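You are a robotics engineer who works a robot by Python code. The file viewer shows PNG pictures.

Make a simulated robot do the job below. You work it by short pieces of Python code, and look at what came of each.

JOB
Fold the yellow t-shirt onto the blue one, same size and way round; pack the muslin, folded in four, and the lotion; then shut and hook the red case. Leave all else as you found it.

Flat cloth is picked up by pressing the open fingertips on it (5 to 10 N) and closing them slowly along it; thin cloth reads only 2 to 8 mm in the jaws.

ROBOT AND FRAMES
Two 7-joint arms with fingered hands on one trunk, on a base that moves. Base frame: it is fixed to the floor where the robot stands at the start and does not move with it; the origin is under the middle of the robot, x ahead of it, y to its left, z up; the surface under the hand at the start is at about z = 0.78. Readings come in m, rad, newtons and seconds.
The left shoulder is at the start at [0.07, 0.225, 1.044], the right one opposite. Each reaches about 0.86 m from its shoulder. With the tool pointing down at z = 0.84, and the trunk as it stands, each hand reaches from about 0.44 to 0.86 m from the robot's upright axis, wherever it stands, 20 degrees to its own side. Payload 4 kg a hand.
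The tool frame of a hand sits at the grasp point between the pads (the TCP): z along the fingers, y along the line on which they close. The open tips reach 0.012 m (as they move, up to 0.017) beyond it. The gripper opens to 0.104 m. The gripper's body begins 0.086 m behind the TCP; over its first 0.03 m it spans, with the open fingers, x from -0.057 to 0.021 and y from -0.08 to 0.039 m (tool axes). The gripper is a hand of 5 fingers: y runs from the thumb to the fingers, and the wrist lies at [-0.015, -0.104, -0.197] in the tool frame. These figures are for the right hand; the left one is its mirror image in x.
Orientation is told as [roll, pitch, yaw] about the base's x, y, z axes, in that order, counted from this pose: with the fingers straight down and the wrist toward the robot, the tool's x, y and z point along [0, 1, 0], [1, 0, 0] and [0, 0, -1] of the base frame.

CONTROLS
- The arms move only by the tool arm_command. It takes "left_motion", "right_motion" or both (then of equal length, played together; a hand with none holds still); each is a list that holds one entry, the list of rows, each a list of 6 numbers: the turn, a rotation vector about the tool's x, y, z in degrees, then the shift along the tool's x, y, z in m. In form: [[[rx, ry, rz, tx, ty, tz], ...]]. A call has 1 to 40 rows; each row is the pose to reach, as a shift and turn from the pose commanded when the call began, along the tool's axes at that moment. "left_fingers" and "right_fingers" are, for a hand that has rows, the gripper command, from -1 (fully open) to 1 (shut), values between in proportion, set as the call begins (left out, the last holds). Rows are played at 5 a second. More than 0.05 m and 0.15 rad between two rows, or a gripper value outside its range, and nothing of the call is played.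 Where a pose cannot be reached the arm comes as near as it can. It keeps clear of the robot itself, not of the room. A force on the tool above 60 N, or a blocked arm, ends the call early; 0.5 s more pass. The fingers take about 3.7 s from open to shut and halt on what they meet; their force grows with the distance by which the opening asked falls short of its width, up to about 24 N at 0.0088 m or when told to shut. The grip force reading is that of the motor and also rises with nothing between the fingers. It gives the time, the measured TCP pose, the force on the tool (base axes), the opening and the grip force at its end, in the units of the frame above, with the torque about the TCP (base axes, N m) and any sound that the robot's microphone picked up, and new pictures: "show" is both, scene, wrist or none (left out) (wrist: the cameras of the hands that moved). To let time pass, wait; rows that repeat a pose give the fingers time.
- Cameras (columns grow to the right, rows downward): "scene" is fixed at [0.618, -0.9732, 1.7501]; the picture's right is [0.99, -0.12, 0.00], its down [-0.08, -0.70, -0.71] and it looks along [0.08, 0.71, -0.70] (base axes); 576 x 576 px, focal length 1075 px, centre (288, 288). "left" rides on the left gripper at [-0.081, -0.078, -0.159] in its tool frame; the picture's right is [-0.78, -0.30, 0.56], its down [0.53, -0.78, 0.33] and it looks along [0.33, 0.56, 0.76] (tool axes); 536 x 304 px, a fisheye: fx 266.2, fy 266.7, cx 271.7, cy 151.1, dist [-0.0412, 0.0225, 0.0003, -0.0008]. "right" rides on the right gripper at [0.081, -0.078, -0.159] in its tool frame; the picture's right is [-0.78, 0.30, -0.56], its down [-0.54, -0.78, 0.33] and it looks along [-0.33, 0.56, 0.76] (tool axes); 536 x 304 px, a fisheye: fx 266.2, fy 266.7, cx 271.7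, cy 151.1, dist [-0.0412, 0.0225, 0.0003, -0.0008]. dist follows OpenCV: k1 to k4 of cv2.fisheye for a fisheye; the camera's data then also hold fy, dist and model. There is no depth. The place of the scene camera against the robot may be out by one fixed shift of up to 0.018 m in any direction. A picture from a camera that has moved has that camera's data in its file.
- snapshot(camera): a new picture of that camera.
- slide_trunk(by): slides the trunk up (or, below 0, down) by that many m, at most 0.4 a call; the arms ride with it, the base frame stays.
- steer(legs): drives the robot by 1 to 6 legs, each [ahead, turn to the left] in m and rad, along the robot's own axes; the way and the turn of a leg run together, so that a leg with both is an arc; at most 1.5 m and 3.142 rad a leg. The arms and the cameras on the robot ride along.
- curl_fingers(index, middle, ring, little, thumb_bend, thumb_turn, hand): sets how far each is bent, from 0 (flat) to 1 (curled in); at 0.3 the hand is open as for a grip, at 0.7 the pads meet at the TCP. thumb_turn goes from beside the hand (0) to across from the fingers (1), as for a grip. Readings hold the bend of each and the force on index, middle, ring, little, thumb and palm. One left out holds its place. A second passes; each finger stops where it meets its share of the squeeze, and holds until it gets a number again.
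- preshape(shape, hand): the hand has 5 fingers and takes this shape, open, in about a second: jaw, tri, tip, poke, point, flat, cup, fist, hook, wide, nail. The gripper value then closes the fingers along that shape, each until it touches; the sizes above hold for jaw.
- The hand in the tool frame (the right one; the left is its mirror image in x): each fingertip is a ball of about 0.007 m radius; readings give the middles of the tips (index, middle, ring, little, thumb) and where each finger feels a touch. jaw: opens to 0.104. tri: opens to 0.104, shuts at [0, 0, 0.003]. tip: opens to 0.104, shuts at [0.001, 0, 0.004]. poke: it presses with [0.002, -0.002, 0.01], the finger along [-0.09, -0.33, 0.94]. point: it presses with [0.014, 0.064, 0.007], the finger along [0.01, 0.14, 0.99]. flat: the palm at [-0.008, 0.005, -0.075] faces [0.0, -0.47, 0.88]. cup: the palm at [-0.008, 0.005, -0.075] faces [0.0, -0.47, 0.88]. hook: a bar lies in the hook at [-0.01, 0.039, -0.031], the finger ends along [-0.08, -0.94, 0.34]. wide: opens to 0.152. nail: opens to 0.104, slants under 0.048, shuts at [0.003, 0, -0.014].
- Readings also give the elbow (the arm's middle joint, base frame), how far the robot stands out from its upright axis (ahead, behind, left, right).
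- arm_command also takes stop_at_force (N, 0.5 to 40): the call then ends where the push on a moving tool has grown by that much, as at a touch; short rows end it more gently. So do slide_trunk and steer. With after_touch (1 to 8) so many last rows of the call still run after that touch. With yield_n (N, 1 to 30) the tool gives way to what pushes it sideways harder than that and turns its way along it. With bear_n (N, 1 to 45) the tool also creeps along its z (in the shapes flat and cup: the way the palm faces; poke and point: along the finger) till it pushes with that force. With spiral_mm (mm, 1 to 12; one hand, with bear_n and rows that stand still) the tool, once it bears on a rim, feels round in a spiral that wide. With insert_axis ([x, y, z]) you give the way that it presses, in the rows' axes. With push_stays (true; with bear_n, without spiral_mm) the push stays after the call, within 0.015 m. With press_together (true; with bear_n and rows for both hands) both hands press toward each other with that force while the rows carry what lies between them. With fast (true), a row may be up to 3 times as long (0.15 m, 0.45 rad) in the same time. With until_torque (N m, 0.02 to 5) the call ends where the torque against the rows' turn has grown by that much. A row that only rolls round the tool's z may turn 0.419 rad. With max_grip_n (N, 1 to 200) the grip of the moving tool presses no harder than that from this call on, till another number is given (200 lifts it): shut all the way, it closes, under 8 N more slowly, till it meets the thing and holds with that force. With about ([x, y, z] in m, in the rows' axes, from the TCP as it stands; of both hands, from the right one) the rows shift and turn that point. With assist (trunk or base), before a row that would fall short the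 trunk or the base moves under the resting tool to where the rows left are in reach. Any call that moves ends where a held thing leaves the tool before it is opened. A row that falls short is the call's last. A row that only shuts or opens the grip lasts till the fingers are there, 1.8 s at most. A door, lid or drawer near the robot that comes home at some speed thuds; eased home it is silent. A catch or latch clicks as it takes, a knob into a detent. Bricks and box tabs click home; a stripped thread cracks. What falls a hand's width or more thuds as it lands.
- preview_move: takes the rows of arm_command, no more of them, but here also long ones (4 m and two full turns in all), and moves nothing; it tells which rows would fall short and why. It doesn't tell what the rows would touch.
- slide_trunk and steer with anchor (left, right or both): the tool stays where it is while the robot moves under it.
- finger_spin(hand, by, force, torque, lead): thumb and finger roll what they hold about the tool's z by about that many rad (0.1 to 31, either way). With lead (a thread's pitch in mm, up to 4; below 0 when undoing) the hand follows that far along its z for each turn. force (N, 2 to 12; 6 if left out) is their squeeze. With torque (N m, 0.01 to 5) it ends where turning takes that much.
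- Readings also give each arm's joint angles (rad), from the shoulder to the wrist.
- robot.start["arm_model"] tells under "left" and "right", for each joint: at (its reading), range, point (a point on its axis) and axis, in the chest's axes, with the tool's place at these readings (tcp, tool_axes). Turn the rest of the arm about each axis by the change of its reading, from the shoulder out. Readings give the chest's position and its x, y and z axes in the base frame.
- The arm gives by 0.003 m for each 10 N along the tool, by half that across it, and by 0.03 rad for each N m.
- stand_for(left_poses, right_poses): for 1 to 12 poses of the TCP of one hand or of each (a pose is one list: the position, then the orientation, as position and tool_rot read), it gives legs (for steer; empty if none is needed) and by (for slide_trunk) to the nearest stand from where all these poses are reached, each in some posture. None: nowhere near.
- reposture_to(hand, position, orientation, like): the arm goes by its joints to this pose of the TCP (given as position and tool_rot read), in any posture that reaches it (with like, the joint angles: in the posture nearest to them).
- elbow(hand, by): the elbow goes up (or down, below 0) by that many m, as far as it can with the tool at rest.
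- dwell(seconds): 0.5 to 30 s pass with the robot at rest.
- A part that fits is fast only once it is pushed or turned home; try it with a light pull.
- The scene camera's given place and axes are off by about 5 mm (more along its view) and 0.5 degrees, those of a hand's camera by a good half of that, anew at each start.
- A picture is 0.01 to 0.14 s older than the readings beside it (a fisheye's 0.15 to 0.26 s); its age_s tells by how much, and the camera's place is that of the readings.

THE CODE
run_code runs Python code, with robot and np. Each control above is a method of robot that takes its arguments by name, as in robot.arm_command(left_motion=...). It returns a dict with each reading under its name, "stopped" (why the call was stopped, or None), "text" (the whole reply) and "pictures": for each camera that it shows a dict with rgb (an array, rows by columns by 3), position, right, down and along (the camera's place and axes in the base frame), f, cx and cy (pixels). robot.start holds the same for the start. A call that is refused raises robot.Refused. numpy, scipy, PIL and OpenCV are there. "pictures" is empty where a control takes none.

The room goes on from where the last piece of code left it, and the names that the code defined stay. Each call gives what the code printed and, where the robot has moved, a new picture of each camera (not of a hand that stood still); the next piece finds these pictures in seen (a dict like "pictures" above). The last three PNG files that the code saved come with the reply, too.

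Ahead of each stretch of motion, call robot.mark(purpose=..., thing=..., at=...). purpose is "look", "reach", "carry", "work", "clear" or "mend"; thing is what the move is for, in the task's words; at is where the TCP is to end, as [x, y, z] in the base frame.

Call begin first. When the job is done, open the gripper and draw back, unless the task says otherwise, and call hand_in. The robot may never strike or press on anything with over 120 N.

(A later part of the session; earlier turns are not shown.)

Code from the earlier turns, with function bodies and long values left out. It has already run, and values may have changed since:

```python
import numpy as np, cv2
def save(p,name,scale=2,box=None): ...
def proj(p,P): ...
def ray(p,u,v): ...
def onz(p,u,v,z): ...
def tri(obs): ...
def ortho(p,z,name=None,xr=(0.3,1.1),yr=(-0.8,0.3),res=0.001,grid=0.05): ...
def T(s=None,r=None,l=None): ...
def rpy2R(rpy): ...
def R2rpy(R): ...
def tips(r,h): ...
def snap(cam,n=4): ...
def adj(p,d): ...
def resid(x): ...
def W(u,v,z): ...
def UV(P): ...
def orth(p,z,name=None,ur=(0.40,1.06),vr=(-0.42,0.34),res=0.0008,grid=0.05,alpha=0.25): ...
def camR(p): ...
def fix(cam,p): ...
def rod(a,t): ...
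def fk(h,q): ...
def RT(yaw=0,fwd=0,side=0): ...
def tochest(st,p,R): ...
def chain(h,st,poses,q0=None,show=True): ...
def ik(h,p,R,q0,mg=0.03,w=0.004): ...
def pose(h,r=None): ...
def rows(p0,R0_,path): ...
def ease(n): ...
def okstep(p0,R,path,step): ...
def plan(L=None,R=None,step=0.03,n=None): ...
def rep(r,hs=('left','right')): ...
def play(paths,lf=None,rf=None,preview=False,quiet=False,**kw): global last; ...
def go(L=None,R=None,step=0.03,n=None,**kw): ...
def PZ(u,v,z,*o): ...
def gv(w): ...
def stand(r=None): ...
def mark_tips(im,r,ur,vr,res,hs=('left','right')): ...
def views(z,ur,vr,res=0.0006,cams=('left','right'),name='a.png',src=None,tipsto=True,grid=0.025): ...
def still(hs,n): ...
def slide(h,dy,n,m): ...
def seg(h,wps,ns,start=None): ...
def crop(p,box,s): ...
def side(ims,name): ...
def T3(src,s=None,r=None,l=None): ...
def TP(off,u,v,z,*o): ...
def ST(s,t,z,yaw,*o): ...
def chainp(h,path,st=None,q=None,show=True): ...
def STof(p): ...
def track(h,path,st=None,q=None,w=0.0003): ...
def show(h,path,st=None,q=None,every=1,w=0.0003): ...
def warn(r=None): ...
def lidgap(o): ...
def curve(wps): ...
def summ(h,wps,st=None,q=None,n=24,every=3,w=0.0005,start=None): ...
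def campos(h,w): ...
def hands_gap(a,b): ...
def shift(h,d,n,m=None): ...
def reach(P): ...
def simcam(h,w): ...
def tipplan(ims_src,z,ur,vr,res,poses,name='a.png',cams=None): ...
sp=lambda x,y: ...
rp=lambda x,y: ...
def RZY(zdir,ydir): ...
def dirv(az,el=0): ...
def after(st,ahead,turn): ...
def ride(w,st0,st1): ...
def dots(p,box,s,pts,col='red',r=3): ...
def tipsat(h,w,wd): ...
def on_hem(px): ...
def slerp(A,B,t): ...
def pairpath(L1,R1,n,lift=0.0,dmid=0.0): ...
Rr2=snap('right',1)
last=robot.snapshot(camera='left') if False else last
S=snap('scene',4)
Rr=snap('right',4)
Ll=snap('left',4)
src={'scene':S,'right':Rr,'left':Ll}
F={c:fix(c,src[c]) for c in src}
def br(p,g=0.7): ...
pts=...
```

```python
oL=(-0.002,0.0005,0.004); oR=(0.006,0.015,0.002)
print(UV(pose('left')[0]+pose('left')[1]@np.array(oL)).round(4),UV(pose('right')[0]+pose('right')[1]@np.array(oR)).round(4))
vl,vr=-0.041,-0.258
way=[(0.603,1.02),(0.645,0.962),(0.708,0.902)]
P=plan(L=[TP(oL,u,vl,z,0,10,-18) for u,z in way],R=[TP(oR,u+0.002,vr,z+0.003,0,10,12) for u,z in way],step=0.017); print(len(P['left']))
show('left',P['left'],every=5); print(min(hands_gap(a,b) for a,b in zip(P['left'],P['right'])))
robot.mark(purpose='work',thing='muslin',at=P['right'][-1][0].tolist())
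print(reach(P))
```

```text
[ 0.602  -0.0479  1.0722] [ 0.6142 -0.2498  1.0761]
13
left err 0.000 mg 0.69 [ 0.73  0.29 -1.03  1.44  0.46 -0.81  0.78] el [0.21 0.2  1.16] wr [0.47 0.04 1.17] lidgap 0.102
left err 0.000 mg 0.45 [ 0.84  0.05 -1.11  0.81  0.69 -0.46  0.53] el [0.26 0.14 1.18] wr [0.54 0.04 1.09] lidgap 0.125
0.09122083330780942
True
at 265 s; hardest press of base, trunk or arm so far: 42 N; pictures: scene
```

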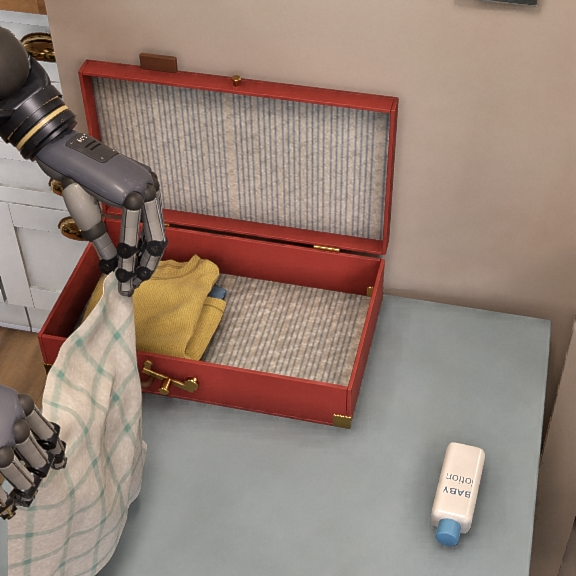

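```python
vl,vr=-0.043,-0.256
P=plan(L=[TP(oL,u,vl,z,0,10,-18) for u,z in way],R=[TP(oR,u+0.002,vr,z+0.003,0,10,12) for u,z in way],step=0.016)
play(P); print(last['left_fingertips'],last['right_fingertips'])
S=snap('scene',3); Rr=snap('right',3); Ll=snap('left',3); src={'scene':S,'right':Rr,'left':Ll}
save(Ll,'l.png',2); save(Rr,'r.png',2)
views(0.782,(0.50,0.80),(-0.32,0.02),res=0.0008,cams=('scene','left','right'),name='a.png',src=src)
```

```text
t 268.2 stopped: None
  left [ 0.707  -0.0394  0.9053] side,-fwd,yaw [-17.9 -10.3  -0.1] F [-0.3, -0.8, 0.8] w 0.0 ff [0.0, 0.0, 0.1, 0.0, 0.0, 0.1]
  right [ 0.6952 -0.2619  0.9038] side,-fwd,yaw [ 11.9 -10.1   0. ] F [0.9, 0.5, -0.5] w 0.0001 ff [0.0, 0.0, 0.0, 0.0, 0.0, 0.1]
[[-0.0067, 0.0052, 0.0045], [0.0109, 0.0041, 0.0036], [0.0279, 0.0004, 0.0006], [0.0417, 0.0017, -0.012], [0.0018, -0.0041, 0.0034]] [[0.007, 0.0182, 0.0069], [-0.0112, -0.0028, 0.0022], [-0.0276, -0.0001, 0.0002], [-0.0423, 0.0024, -0.0131], [0.0036, 0.0086, -0.002]]
at 269 s; hardest press of base, trunk or arm so far: 42 N; pictures: scene, right, left, l.png, r.png, a.png
```

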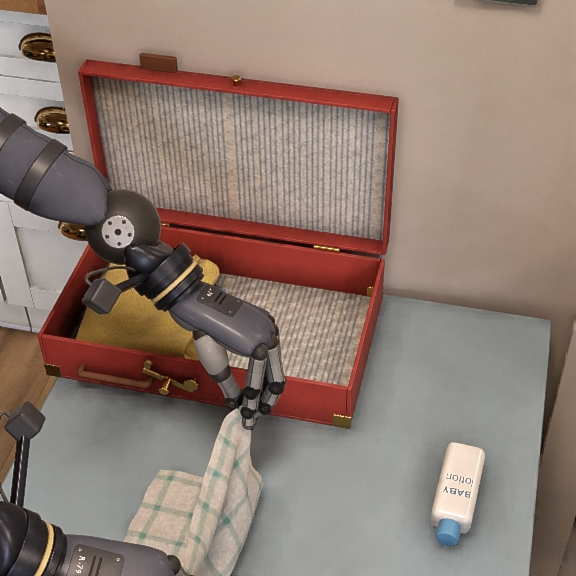

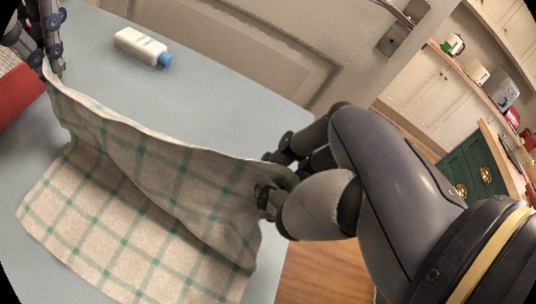

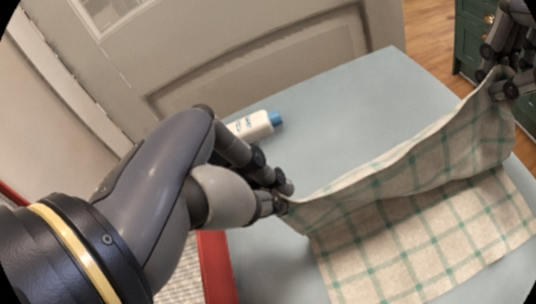

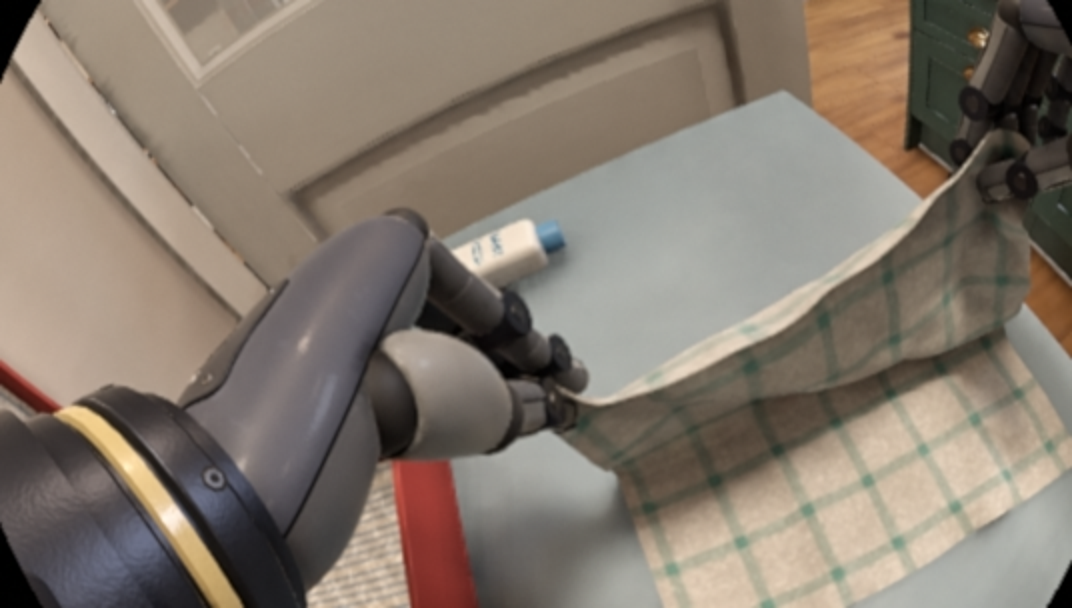

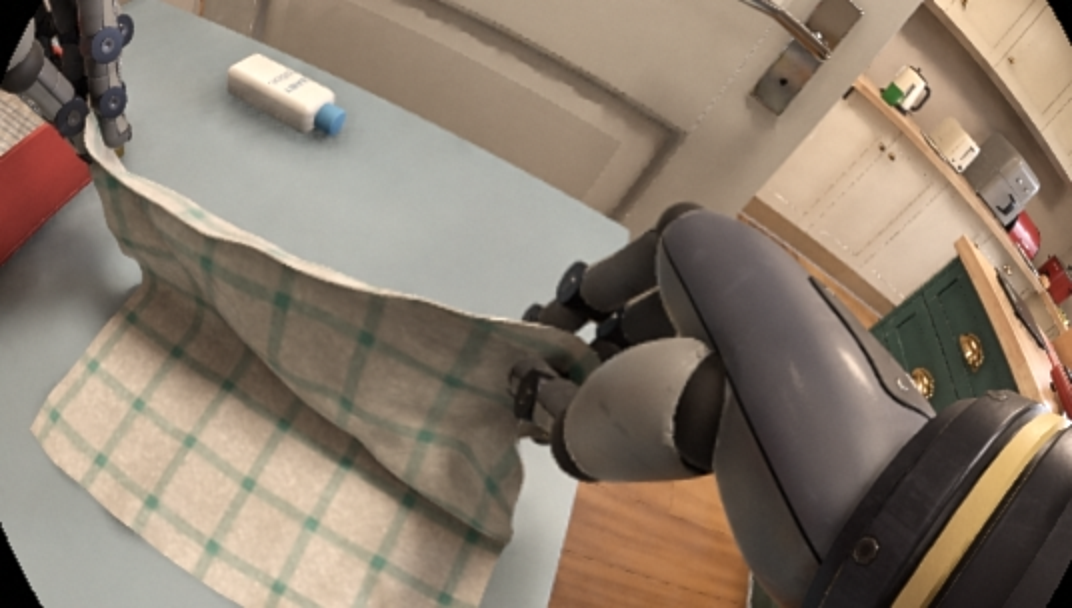

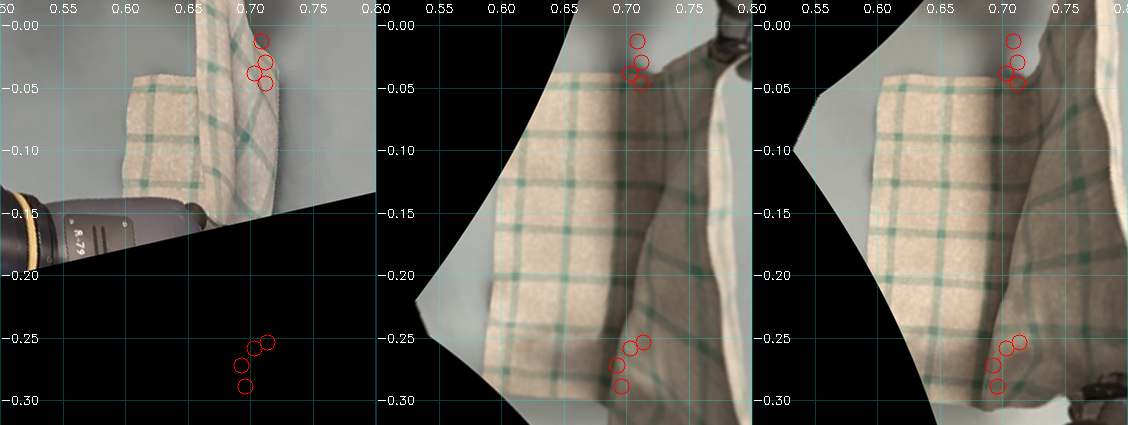

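```python
wl=[(0.674,-0.047,0.876,17),(0.645,-0.050,0.847,26),(0.633,-0.051,0.822,32)]
wr=[(0.668,-0.266,0.880,17),(0.636,-0.272,0.851,26),(0.623,-0.274,0.827,32)]
P=plan(L=[TP(oL,u,v,z,0,f,-15) for u,v,z,f in wl],R=[TP(oR,u,v,z,0,f,12) for u,v,z,f in wr],step=0.014); print(len(P['left']))
show('left',P['left']+[TP(oL,0.628,-0.051,0.80,0,35,-15)],every=4); print(min(hands_gap(a,b) for a,b in zip(P['left'],P['right'])))
robot.mark(purpose='work',thing='muslin',at=W(0.61,-0.275,0.80).tolist())
ok=reach({'left':P['left']+[TP(oL,0.628,-0.051,0.80,0,35,-15),TP(oL,0.595,-0.051,0.81,0,35,-15)],'right':P['right']+[P['right'][-1]]*2}); print(ok)
```

```text
10
left err 0.000 mg 0.36 [ 0.7  -0.04 -0.93  0.67  0.37 -0.24  0.51] el [0.24 0.1  1.15] wr [0.52 0.02 1.03] lidgap 0.164
left err 0.000 mg 0.31 [ 0.49 -0.09 -0.65  0.64  0.09  0.07  0.4 ] el [0.19 0.07 1.11] wr [0.46 0.02 0.95] lidgap 0.194
0.08893812030442141
left hand would fall short: row 11 (row 11: the arm is stretched; short by 0.011 m and 0.035 rad; another posture of the arm reaches the last pose; with assist the robot looks for a place from which the rows are in reach)
left fingertips at the last pose, as now bent (base frame): [[0.543, -0.257, 0.813], [0.55, -0.241, 0.809], [0.554, -0.224, 0.806], [0.556, -0.207, 0.814], [0.54, -0.246, 0.807]]
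right fingertips at the last pose, as now bent (base frame): [[0.498, -0.47, 0.825], [0.474, -0.481, 0.814], [0.471, -0.497, 0.815], [0.463, -0.514, 0.823], [0.484, -0.47, 0.826]]
False
at 269 s; hardest press of base, trunk or arm so far: 42 N; pictures: scene
```

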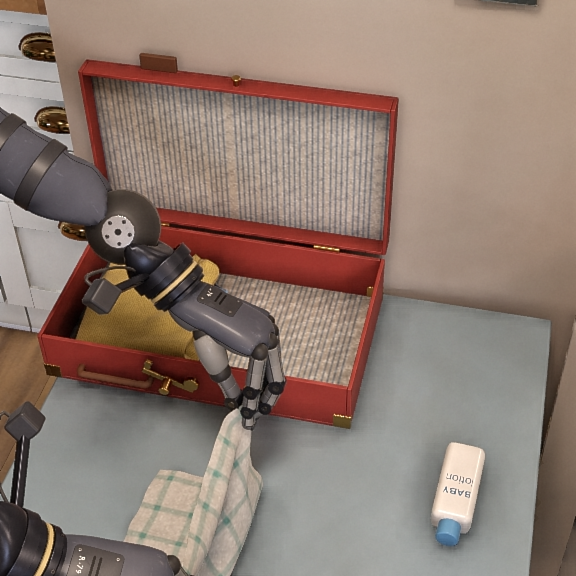

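```python
for dz in (-0.08,-0.11,-0.14):
    sts=[(*stand()[:3],stand()[3]+dz*t) for t in np.linspace(0,1,5)]
    ql=track('left',[pose('left')]*5,st=sts)[-1][2]; qr=track('right',[pose('right')]*5,st=sts)[-1][2]
    summ('left',[TP(oL,u,v,z,0,f,-15) for u,v,z,f in wl]+[TP(oL,0.628,-0.051,0.80,0,35,-15),TP(oL,0.595,-0.051,0.81,0,35,-15)],st=sts[-1],q=ql,n=16,every=2)
    summ('right',[TP(oR,u,v,z,0,f,12) for u,v,z,f in wr]+[TP(oR,0.617,-0.275,0.807,0,35,12),TP(oR,0.585,-0.275,0.817,0,35,12)],st=sts[-1],q=qr,n=16,every=4)
```

```text
left (e0.000 m0.49 g0.11) (e0.000 m0.53 g0.11) (e0.000 m0.55 g0.13) (e0.000 m0.54 g0.14) (e0.000 m0.50 g0.17) (e0.000 m0.41 g0.19) (e0.000 m0.37 g0.20) (e0.000 m0.44 g0.20) | q [ 0.24  0.04 -0.62  1.15 -0.46 -0.07  0.87] el [0.11 0.09 1.  ]
  right (e0.000 m0.82 g0.55) (e0.000 m0.80 g0.55) (e0.000 m0.68 g0.56) (e0.000 m0.69 g0.56) | q [ 0.38  0.85 -1.4   1.63 -0.92 -1.06  2.31] el [ 0.31 -0.57  1.1 ]
  left (e0.000 m0.52 g0.10) (e0.000 m0.56 g0.10) (e0.000 m0.59 g0.12) (e0.000 m0.59 g0.13) (e0.000 m0.56 g0.15) (e0.000 m0.49 g0.18) (e0.000 m0.45 g0.19) (e0.000 m0.52 g0.19) | q [ 0.28  0.12 -0.73  1.28 -0.47 -0.2   1.  ] el [0.11 0.12 0.97]
  right (e0.000 m0.75 g0.55) (e0.000 m0.70 g0.55) (e0.000 m0.74 g0.56) (e0.000 m0.75 g0.56) | q [ 0.43  0.91 -1.43  1.75 -0.85 -1.09  2.26] el [ 0.31 -0.58  1.09]
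  left (e0.000 m0.55 g0.09) (e0.000 m0.59 g0.09) (e0.000 m0.62 g0.11) (e0.000 m0.63 g0.12) (e0.000 m0.61 g0.14) (e0.000 m0.56 g0.16) (e0.000 m0.53 g0.18) (e0.000 m0.60 g0.18) | q [ 0.33  0.2  -0.82  1.4  -0.43 -0.31  1.07] el [0.12 0.14 0.95]
  right (e0.000 m0.68 g0.55) (e0.000 m0.62 g0.55) (e0.000 m0.72 g0.56) (e0.000 m0.66 g0.56) | q [ 0.49  0.97 -1.47  1.85 -0.79 -1.13  2.21] el [ 0.32 -0.59  1.08]
at 269 s; hardest press of base, trunk or arm so far: 42 N; pictures: none, as the robot has not moved
```

```python
last=robot.slide_trunk(by=-0.12,anchor='both'); rep(last); print(stand())
P=plan(L=[TP(oL,u,v,z,0,f,-15) for u,v,z,f in wl],R=[TP(oR,u,v,z,0,f,12) for u,v,z,f in wr],step=0.013)
if reach(P):
    play(P); print(last['left_fingertips'],last['right_fingertips'])
    S=snap('scene',3); Rr=snap('right',3); Ll=snap('left',3); src={'scene':S,'right':Rr,'left':Ll}
    save(Ll,'l.png',2); save(Rr,'r.png',2)
    views(0.782,(0.52,0.80),(-0.32,0.02),res=0.0007,cams=('scene','left','right'),name='a.png',src=src)
```

```text
t 270.7 stopped: None
  left [ 0.7083 -0.0395  0.9044] side,-fwd,yaw [-17.8 -10.2  -0.1] F [1.3, 0.7, 1.0] w 0.0 ff [0.0, 0.0, 0.0, 0.0, 0.1, 0.0]
  right [ 0.6957 -0.2623  0.9036] side,-fwd,yaw [ 11.9 -10.1  -0.1] F [1.2, 1.0, -0.7] w 0.0001 ff [0.0, 0.1, 0.1, 0.0, 0.0, 0.0]
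(np.float64(0.02), np.float64(-0.1739), np.float64(16.906027906293556), 1.3892)
t 274.7 stopped: None
  left [ 0.6295 -0.0494  0.8248] side,-fwd,yaw [-15.3 -32.   -0.2] F [0.6, -0.5, -0.8] w 0.0 ff [0.0, 0.0, 0.0, 0.0, 0.1, 0.1]
  right [ 0.6092 -0.2783  0.8199] side,-fwd,yaw [ 12.4 -32.2  -0.1] F [1.9, 1.4, -0.2] w 0.0 ff [0.0, 0.1, 0.1, 0.0, 0.0, 0.0]
[[-0.0067, 0.0052, 0.0045], [0.0109, 0.0041, 0.0036], [0.0279, 0.0004, 0.0006], [0.0417, 0.0017, -0.012], [0.0018, -0.0041, 0.0034]] [[0.007, 0.0182, 0.0069], [-0.011, -0.0043, 0.0023], [-0.0276, -0.0001, 0.0002], [-0.0423, 0.0024, -0.0131], [0.0042, 0.007, -0.0019]]
at 275 s; hardest press of base, trunk or arm so far: 42 N; pictures: scene, right, left, l.png, r.png, a.png
```

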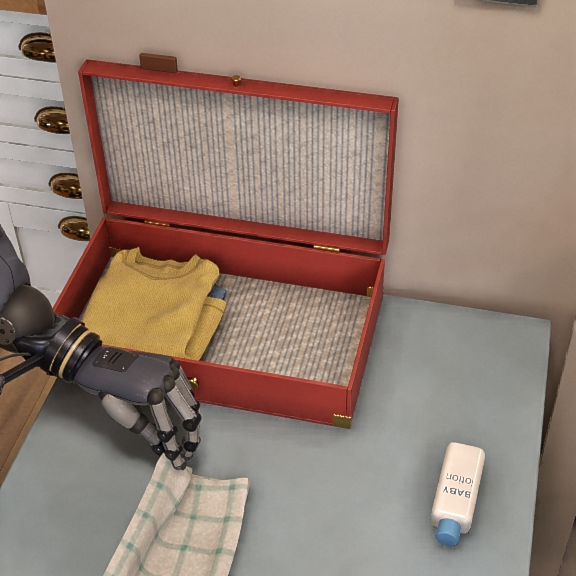

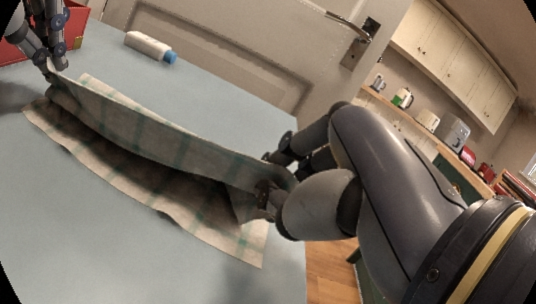

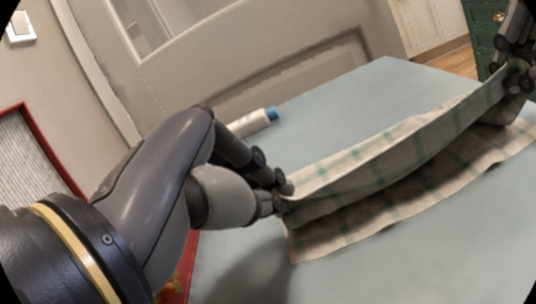

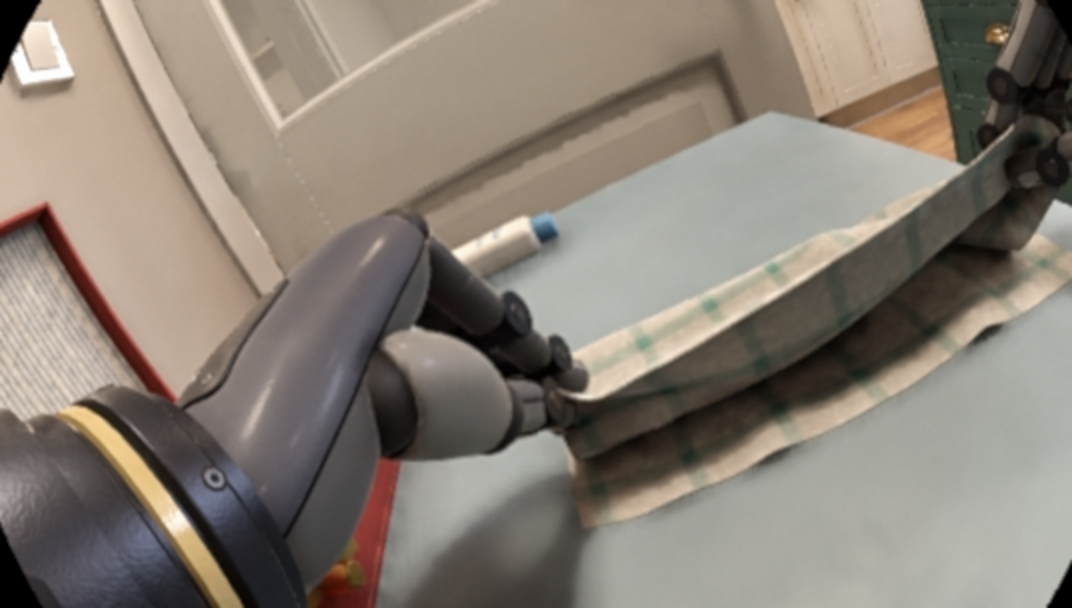

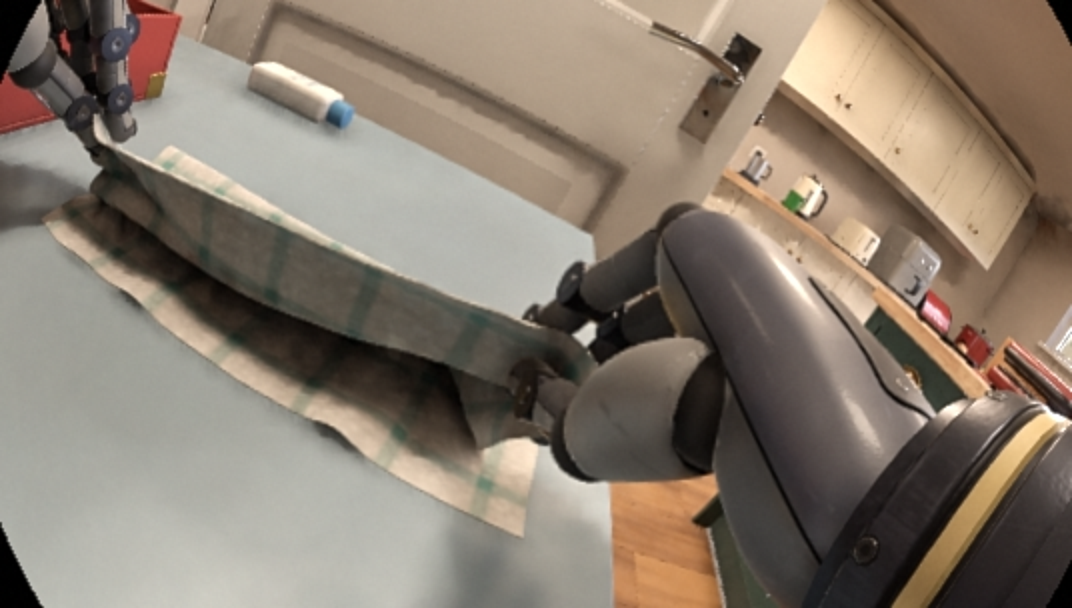

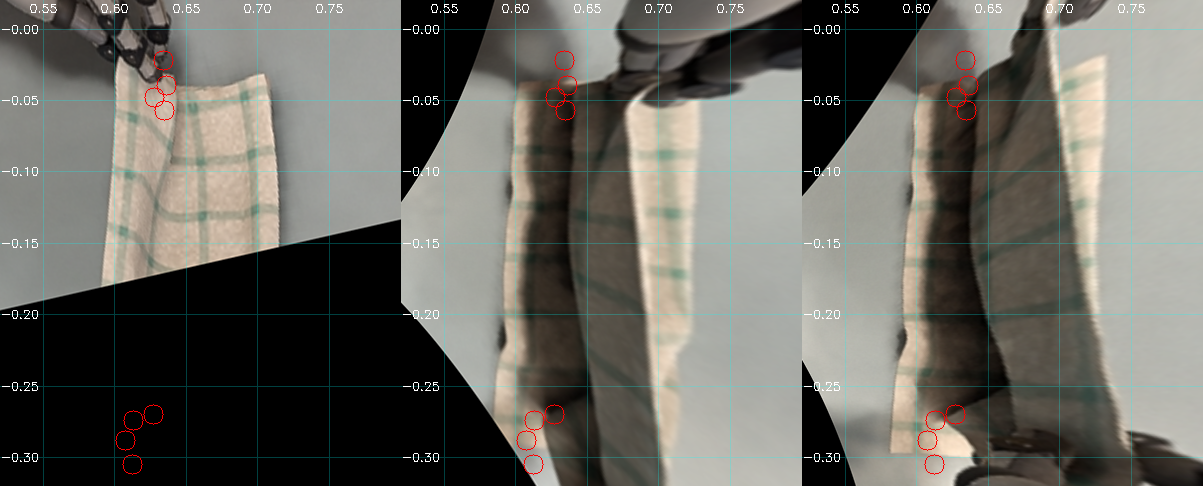

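```python
print(stand(), last['left_joint angles'], last['text'][-300:])
F={c:fix(c,src[c]) for c in src}
side([crop(S,(130,430,270,576),4),crop(Rr,(10,40,150,150),4)],'s.png')
for k,(s_,r_) in {'fold L':((248.5,478),(85,72.5))}.items():
    X,res=T3(F,s=s_,r=r_); print(k,X.round(4),res)
for k,(l_,r_) in {'hem L':((292,264),(21.5,111))}.items():
    X,res=T3(F,l=l_,r=r_); print(k,X.round(4),res)
print(UV(onz(F['right'],261,268,0.781)).round(4))
```

```text
(np.float64(0.02), np.float64(-0.1739), np.float64(16.906027906293556), 1.3882) [0.831, -0.026, -2.042, 0.56, 2.004, 0.55, -0.152]  left (down, up): [-0.884, 0.056]
robot x, y, heading: [-0.0407, -0.1703, -0.054]
stands out: [0.66, 0.27, 0.31, 0.5]
chest position: [-0.0413, -0.1727, 1.3882]
chest axes: [[0.9988, -0.0482, -0.0002], [0.0482, 0.9988, 0.0001], [0.0002, -0.0001, 1.0]]
hardest press of base, trunk or arm so far: 42 N
fold L [ 0.7077 -0.0385  0.7935] [0.0009 0.0009]
hem L [ 0.6085 -0.036   0.7753] [0. 0.]
[ 0.5828 -0.2971  0.781 ]
at 275 s; hardest press of base, trunk or arm so far: 42 N; pictures: s.png
```

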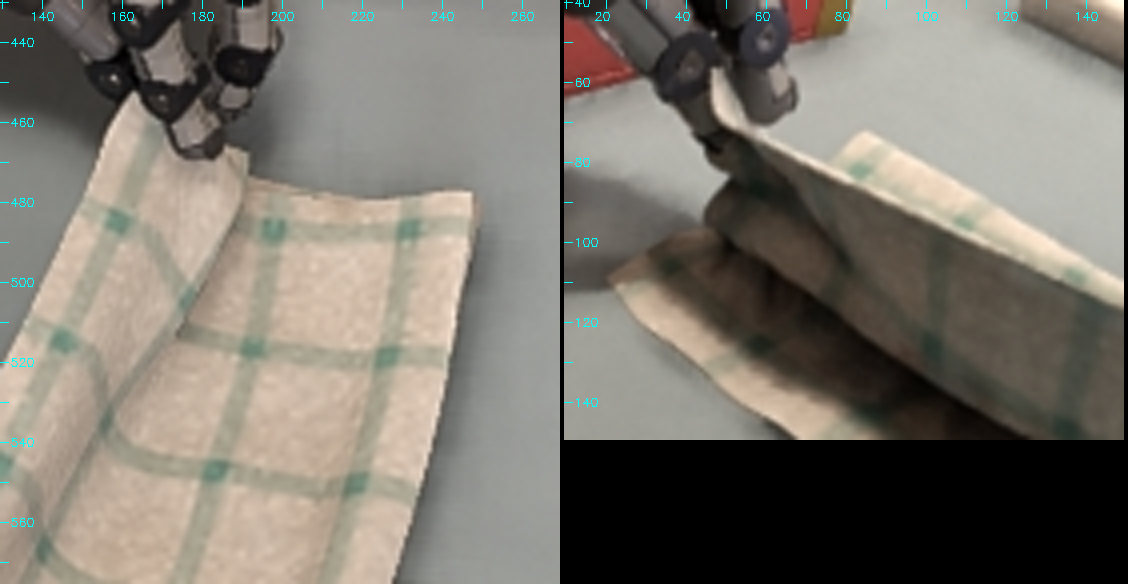

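```python
print(UV(last['left_elbow']).round(3), lidgap(track('left',[pose('left')])[0]))
sts=[(*stand()[:3],stand()[3]-0.1*t) for t in np.linspace(0,1,5)]
show('left',[pose('left')]*5,st=sts)
last=robot.slide_trunk(by=-0.1,anchor='both'); rep(last); print(stand(),last['left_joint angles'],UV(last['left_elbow']).round(3)); print(last['text'][:300])
```

```text
[0.255 0.104 1.159] 0.15811475529774993
left err 0.000 mg 0.38 [ 0.82 -0.02 -2.01  0.56  1.99  0.55 -0.16] el [0.25 0.11 1.16] wr [0.44 0.02 0.93] lidgap 0.158
left err 0.000 mg 0.47 [ 0.87  0.07 -1.95  0.77  2.13  0.56 -0.38] el [0.26 0.14 1.15] wr [0.44 0.02 0.93] lidgap 0.130
left err 0.000 mg 0.54 [ 0.92  0.14 -1.93  0.93  2.26  0.57 -0.54] el [0.26 0.16 1.13] wr [0.44 0.02 0.93] lidgap 0.110
left err 0.000 mg 0.49 [ 0.96  0.19 -1.91  1.06  2.37  0.59 -0.66] el [0.26 0.18 1.12] wr [0.44 0.02 0.93] lidgap 0.095
left err 0.000 mg 0.39 [ 1.01  0.23 -1.91  1.17  2.47  0.62 -0.76] el [0.26 0.2  1.11] wr [0.44 0.02 0.93] lidgap 0.082
t 276.6 stopped: None
  left [ 0.6298 -0.0495  0.8251] side,-fwd,yaw [-15.1 -31.9  -0.2] F [1.5, -2.5, 0.7] w 0.0 ff [0.0, 0.0, 0.0, 0.0, 0.0, 0.1]
  right [ 0.6094 -0.2786  0.819 ] side,-fwd,yaw [ 12.3 -32.    0. ] F [1.3, 1.4, -0.3] w 0.0 ff [0.0, 0.0, 0.0, 0.1, 0.0, 0.0]
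(np.float64(0.02), np.float64(-0.1739), np.float64(16.906027906293556), 1.2894) [1.028, 0.222, -1.943, 1.161, 2.477, 0.623, -0.735] [0.267 0.193 1.115]
clock: 276.6
left_position: [0.5749, -0.2619, 0.8251]
left_tool_rot: [-0.263, -0.557, -0.353]
left_contact_force: [1.5, -2.5, 0.7]
left_moment: [0.21, 0.25, -0.5]
left_grip_width: 0.0
left_grip_force: 12.2
left_shape: jaw
left_bend: [0.67, 0.7, 0.72, 0.72, 0.7, 1.0]
left_finger forces: [0.0, 0.0, 0.
at 277 s; hardest press of base, trunk or arm so far: 42 N; pictures: scene
```

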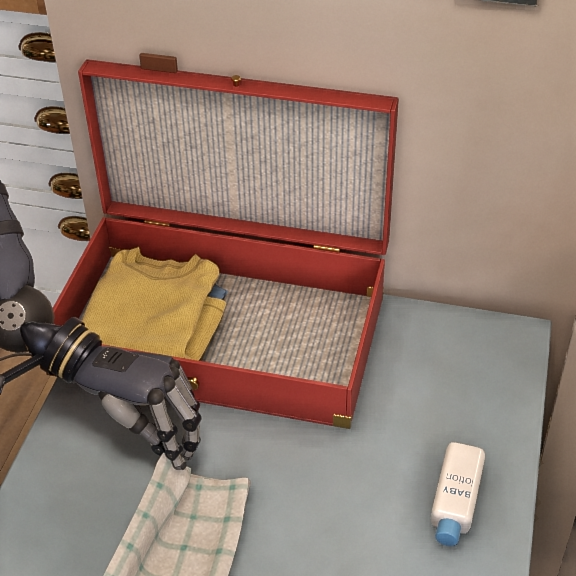

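```python
robot.mark(purpose='mend',thing='muslin',at=W(0.71,-0.27,0.88).tolist())
wl=[(0.672,-0.049,0.858,30),(0.708,-0.048,0.879,28),(0.732,-0.048,0.880,28)]
wr=[(u-0.014,-0.272,z-0.002,f) for u,v,z,f in wl]
P=plan(L=[TP(oL,u,v,z,0,f,-15) for u,v,z,f in wl],R=[TP(oR,u,v,z,0,f,12) for u,v,z,f in wr],step=0.016); print(len(P['left']))
show('left',P['left'],every=3)
if reach(P):
    play(P); print(last['left_joint angles'],last['right_fingertips'])
    S=snap('scene',3); Rr=snap('right',3); Ll=snap('left',3); src={'scene':S,'right':Rr,'left':Ll}
    save(Ll,'l.png',2); save(Rr,'r.png',2)
    views(0.782,(0.52,0.80),(-0.32,0.02),res=0.0007,cams=('scene','left','right'),name='a.png',src=src)
```

```text
8
left err 0.000 mg 0.24 [ 1.09  0.2  -1.9   1.13  2.62  0.55 -0.84] el [0.28 0.19 1.13] wr [0.47 0.02 0.96] lidgap 0.074
left err 0.000 mg 0.05 [ 1.18  0.11 -1.92  0.97  2.81  0.4  -0.92] el [0.31 0.17 1.16] wr [0.53 0.02 1.  ] lidgap 0.081
t 278.6 stopped: None
  left [ 0.7294 -0.0458  0.8815] side,-fwd,yaw [-15.1 -27.7   0. ] F [-2.4, -4.9, 1.8] w 0.0 ff [0.0, 0.1, 0.0, 0.0, 0.0, 0.0]
  right [ 0.7046 -0.2779  0.8721] side,-fwd,yaw [ 11.8 -28.1   0.1] F [1.0, 4.4, -1.4] w 0.0 ff [0.0, 0.0, 0.1, 0.0, 0.1, 0.0]
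[1.182, 0.031, -1.937, 0.796, 2.772, 0.305, -0.836] [[0.0067, 0.0179, 0.0069], [-0.011, -0.0043, 0.0023], [-0.0276, -0.0001, 0.0002], [-0.0423, 0.0024, -0.0131], [0.0042, 0.007, -0.0019]]
at 279 s; hardest press of base, trunk or arm so far: 42 N; pictures: scene, right, left, l.png, r.png, a.png
```

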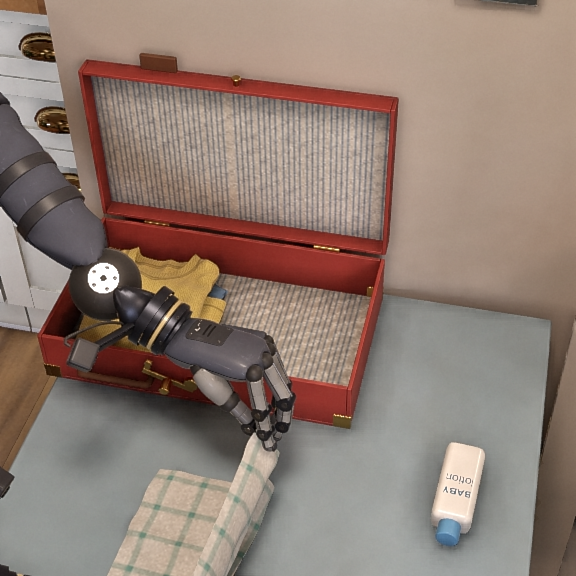

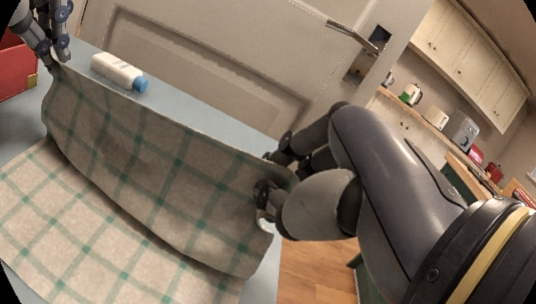

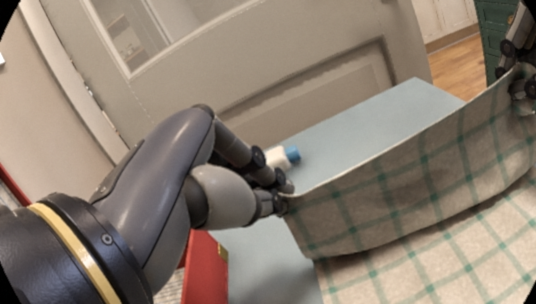

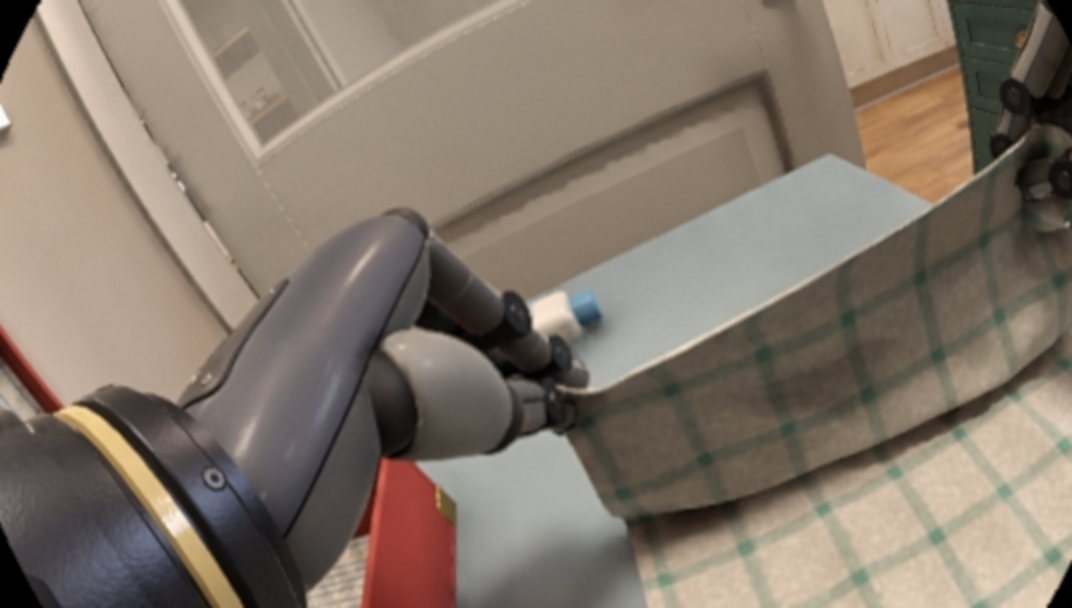

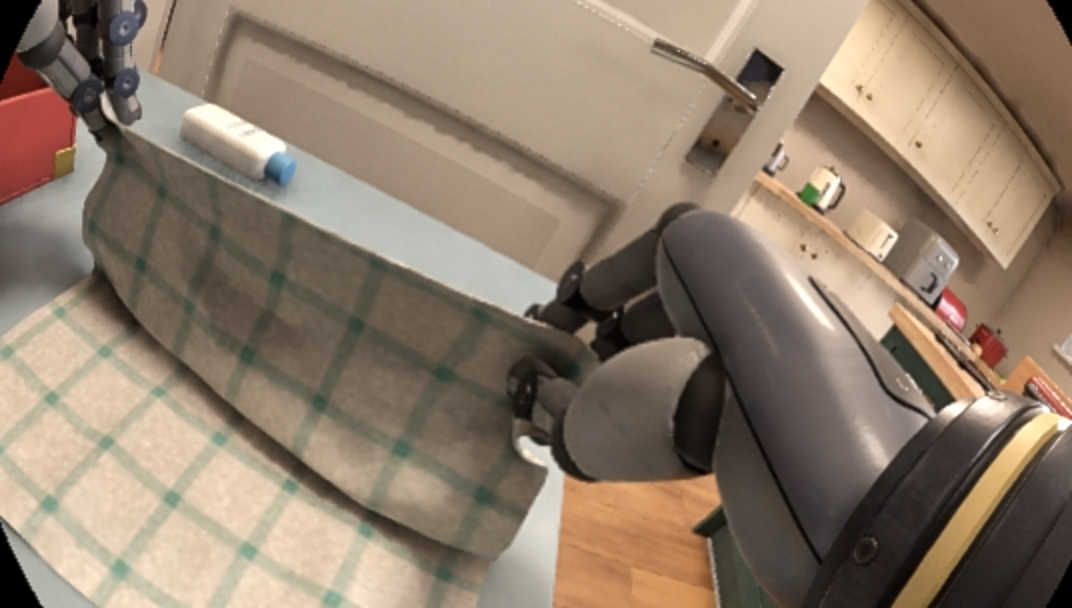

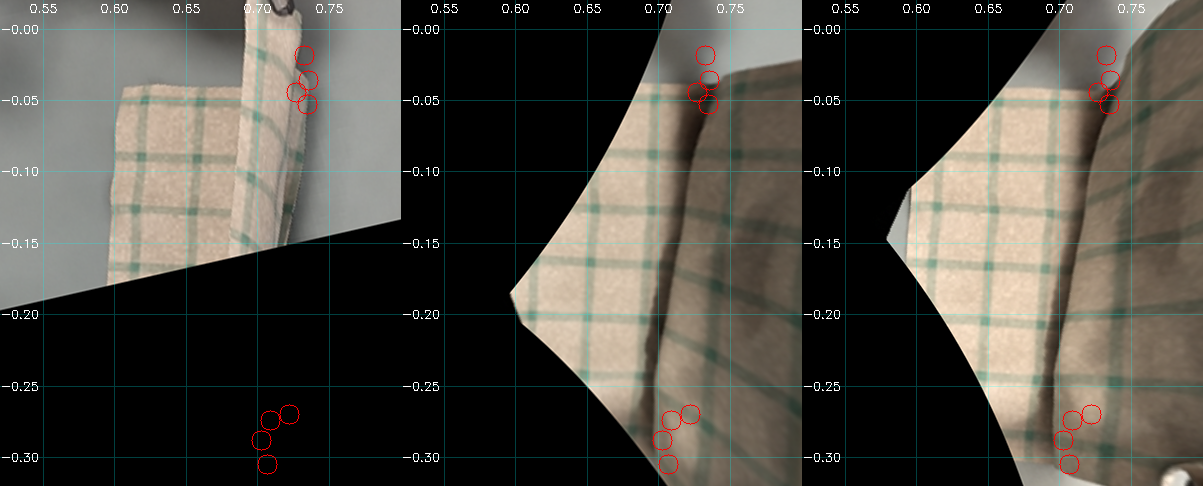

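```python
robot.mark(purpose='work',thing='muslin',at=W(0.60,-0.275,0.802).tolist())
wl=[(0.702,-0.051,0.857,29),(0.666,-0.051,0.825,31),(0.644,-0.051,0.808,33),(0.633,-0.051,0.800,34)]
wr=[(0.684,-0.270,0.855,29),(0.648,-0.271,0.827,31),(0.625,-0.272,0.813,33),(0.615,-0.272,0.808,34)]
P=plan(L=[TP(oL,u,v,z,0,f,-14) for u,v,z,f in wl],R=[TP(oR,u,v,z,0,f,11) for u,v,z,f in wr],step=0.014); print(len(P['left']),UV(P['left'][-1][0]),UV(P['right'][-1][0]))
show('left',P['left'],every=4)
if reach(P):
    play(P); print(last['left_joint angles'],last['right_fingertips'])
    S=snap('scene',3); Rr=snap('right',3); Ll=snap('left',3); src={'scene':S,'right':Rr,'left':Ll}
    side([crop(Ll,(250,50,536,304),2),crop(Rr,(0,50,320,304),2)],'l.png'); side([crop(S,(110,420,290,576),4)],'s.png')
    views(0.783,(0.52,0.80),(-0.32,0.02),res=0.0007,cams=('scene','left','right'),name='a.png',src=src)
```

```text
10 [ 0.6307 -0.0481  0.8025] [ 0.6021 -0.2783  0.8003]
left err 0.000 mg 0.20 [ 1.1   0.11 -1.89  0.95  2.67  0.45 -0.86] el [0.29 0.16 1.13] wr [0.51 0.01 0.97] lidgap 0.090
left err 0.000 mg 0.47 [ 0.94  0.19 -1.8   1.04  2.39  0.56 -0.79] el [0.26 0.18 1.09] wr [0.46 0.01 0.91] lidgap 0.099
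t 281.2 stopped: None
  left [ 0.6314 -0.0481  0.8035] side,-fwd,yaw [-14.1 -34.1  -0.1] F [-2.2, -2.7, 0.6] w 0.0 ff [0.0, 0.1, 0.0, 0.0, 0.0, 0.0]
  right [ 0.6016 -0.2782  0.8004] side,-fwd,yaw [ 11.  -34.2   0. ] F [2.4, 2.8, -0.7] w 0.0 ff [0.1, 0.0, 0.1, 0.0, 0.0, 0.0]
[0.955, 0.185, -1.909, 1.054, 2.34, 0.63, -0.667] [[0.0067, 0.0179, 0.0069], [-0.011, -0.0043, 0.0023], [-0.0276, -0.0001, 0.0002], [-0.0423, 0.0024, -0.0131], [0.0042, 0.007, -0.0019]]
at 281 s; hardest press of base, trunk or arm so far: 42 N; pictures: scene, right, left, l.png, s.png, a.png
```

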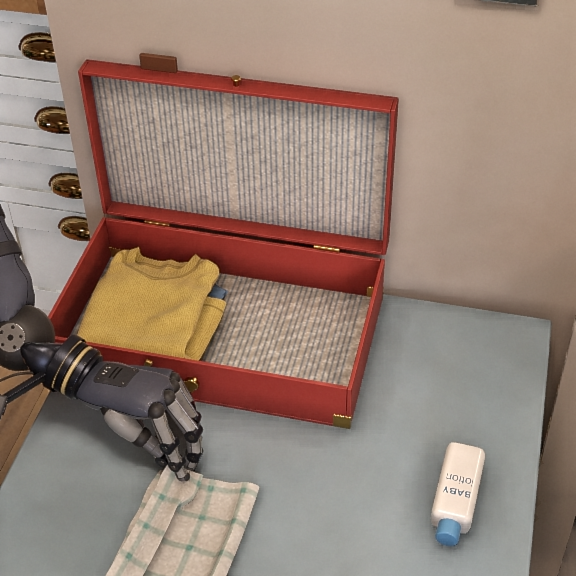

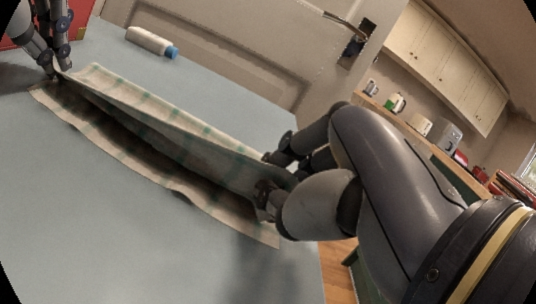

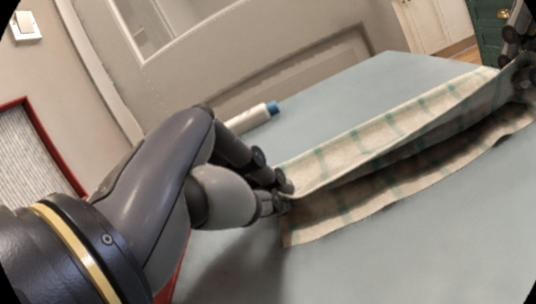

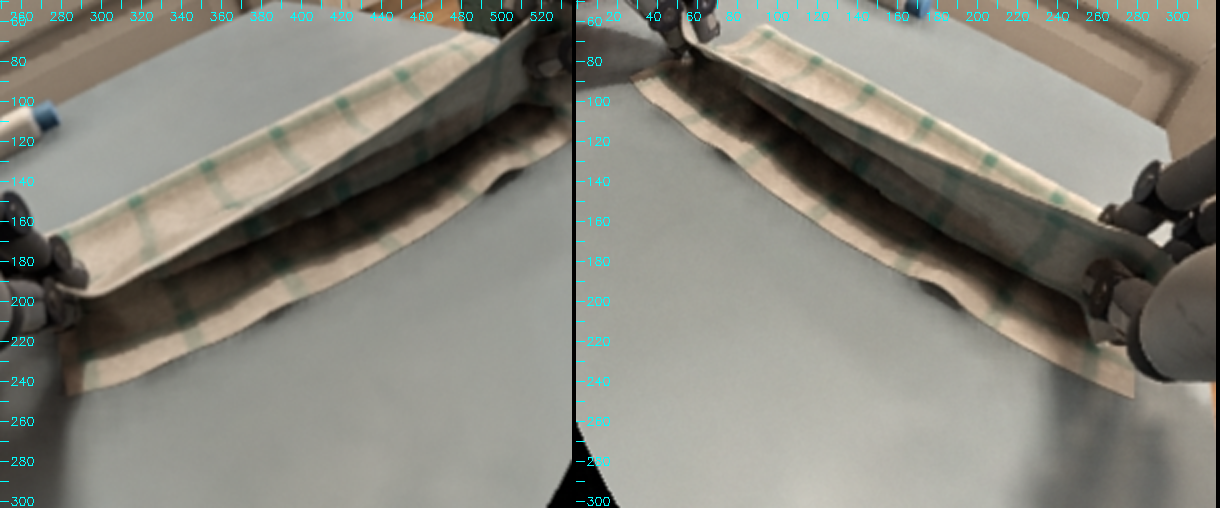

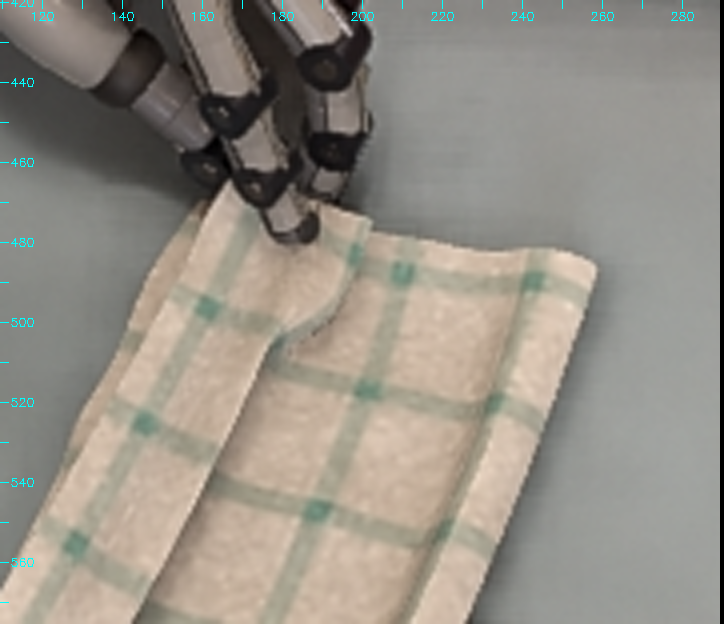

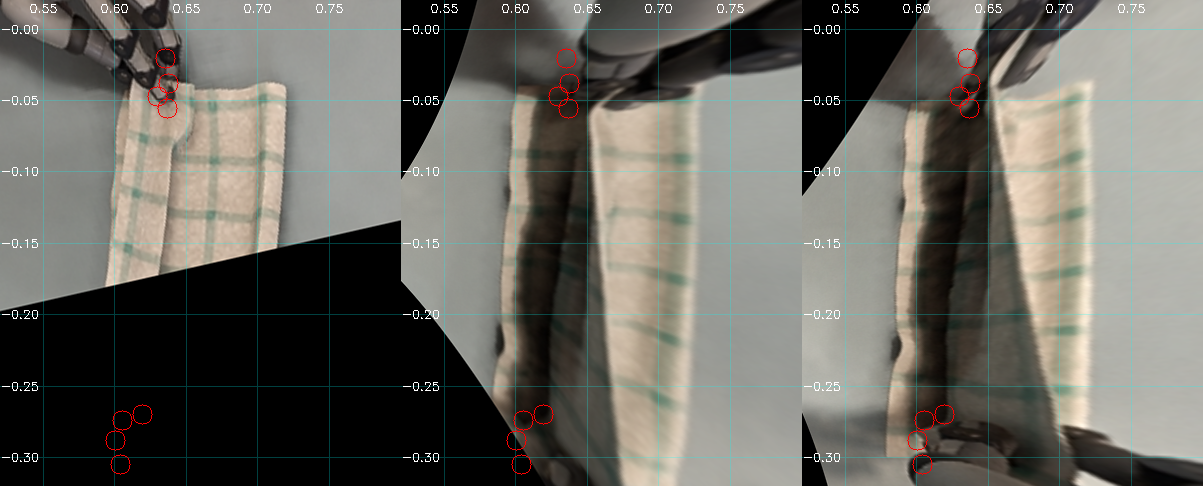

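```python
wl1=[(0.675,-0.051,0.850,35),(0.72,-0.050,0.878,36),(0.753,-0.050,0.880,37)]
wl2=[(0.718,-0.051,0.862,36),(0.675,-0.051,0.830,35),(0.646,-0.051,0.810,34),(0.632,-0.051,0.800,34)]
wr1=[(u-0.019,-0.270,z-0.001,f) for u,v,z,f in wl1]
wr2=[(0.699,-0.270,0.861,36),(0.656,-0.270,0.832,35),(0.627,-0.271,0.815,34),(0.613,-0.271,0.808,34)]
P=plan(L=[TP(oL,u,v,z,0,f,-14) for u,v,z,f in wl1],R=[TP(oR,u,v,z,0,f,11) for u,v,z,f in wr1],step=0.018); print(len(P['left']))
show('left',P['left'],every=2); print(reach(P))
```

```text
9
left err 0.000 mg 0.47 [ 0.98  0.19 -1.86  1.08  2.39  0.61 -0.74] el [0.26 0.18 1.1 ] wr [0.45 0.01 0.92] lidgap 0.092
left err 0.000 mg 0.41 [ 1.02  0.18 -1.82  1.05  2.45  0.56 -0.8 ] el [0.28 0.18 1.11] wr [0.48 0.01 0.95] lidgap 0.088
left err 0.000 mg 0.40 [ 1.05  0.12 -1.77  0.94  2.46  0.47 -0.81] el [0.29 0.16 1.12] wr [0.51 0.02 0.97] lidgap 0.093
left err 0.000 mg 0.42 [ 1.04  0.02 -1.7   0.71  2.27  0.35 -0.67] el [0.3  0.13 1.12] wr [0.54 0.02 0.97] lidgap 0.119
True
at 281 s; hardest press of base, trunk or arm so far: 42 N; pictures: scene
```

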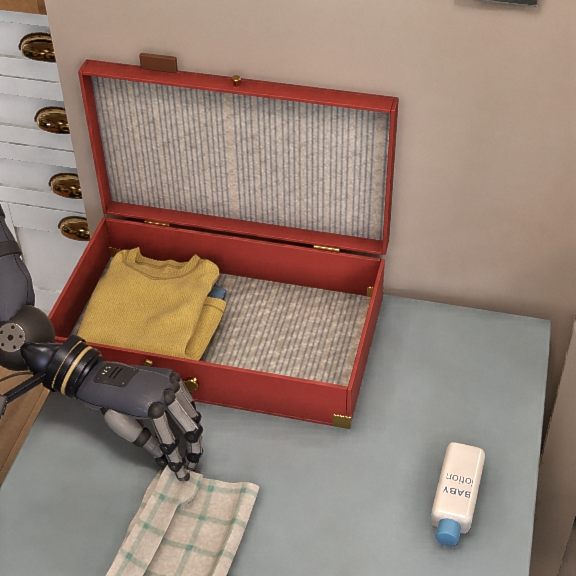

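```python
robot.mark(purpose='mend',thing='muslin',at=P['right'][-1][0].tolist())
play(P); print(last['left_joint angles'],last['right_fingertips'])
S=snap('scene',3); Rr=snap('right',3); Ll=snap('left',3); src={'scene':S,'right':Rr,'left':Ll}
side([crop(Ll,(250,50,536,304),2),crop(Rr,(0,50,320,304),2)],'l.png'); side([crop(S,(130,410,310,576),4)],'s.png')
views(0.782,(0.55,0.80),(-0.32,0.02),res=0.0007,cams=('scene','left','right'),name='a.png',src=src)
```

```text
t 283.6 stopped: None
  left [ 0.7504 -0.0464  0.8825] side,-fwd,yaw [-13.8 -37.1   0.3] F [-1.9, -1.6, -0.1] w 0.0 ff [0.1, 0.0, 0.0, 0.0, 0.0, 0.1]
  right [ 0.7218 -0.2766  0.87  ] side,-fwd,yaw [ 10.8 -36.9   0.3] F [0.0, 1.9, -0.3] w 0.0 ff [0.0, 0.1, 0.0, 0.0, 0.0, 0.1]
[1.066, -0.045, -1.791, 0.602, 2.197, 0.347, -0.487] [[0.0067, 0.0179, 0.0069], [-0.011, -0.0043, 0.0023], [-0.0276, -0.0001, 0.0002], [-0.0423, 0.0024, -0.0131], [0.0042, 0.007, -0.0019]]
at 284 s; hardest press of base, trunk or arm so far: 42 N; pictures: scene, right, left, l.png, s.png, a.png
```

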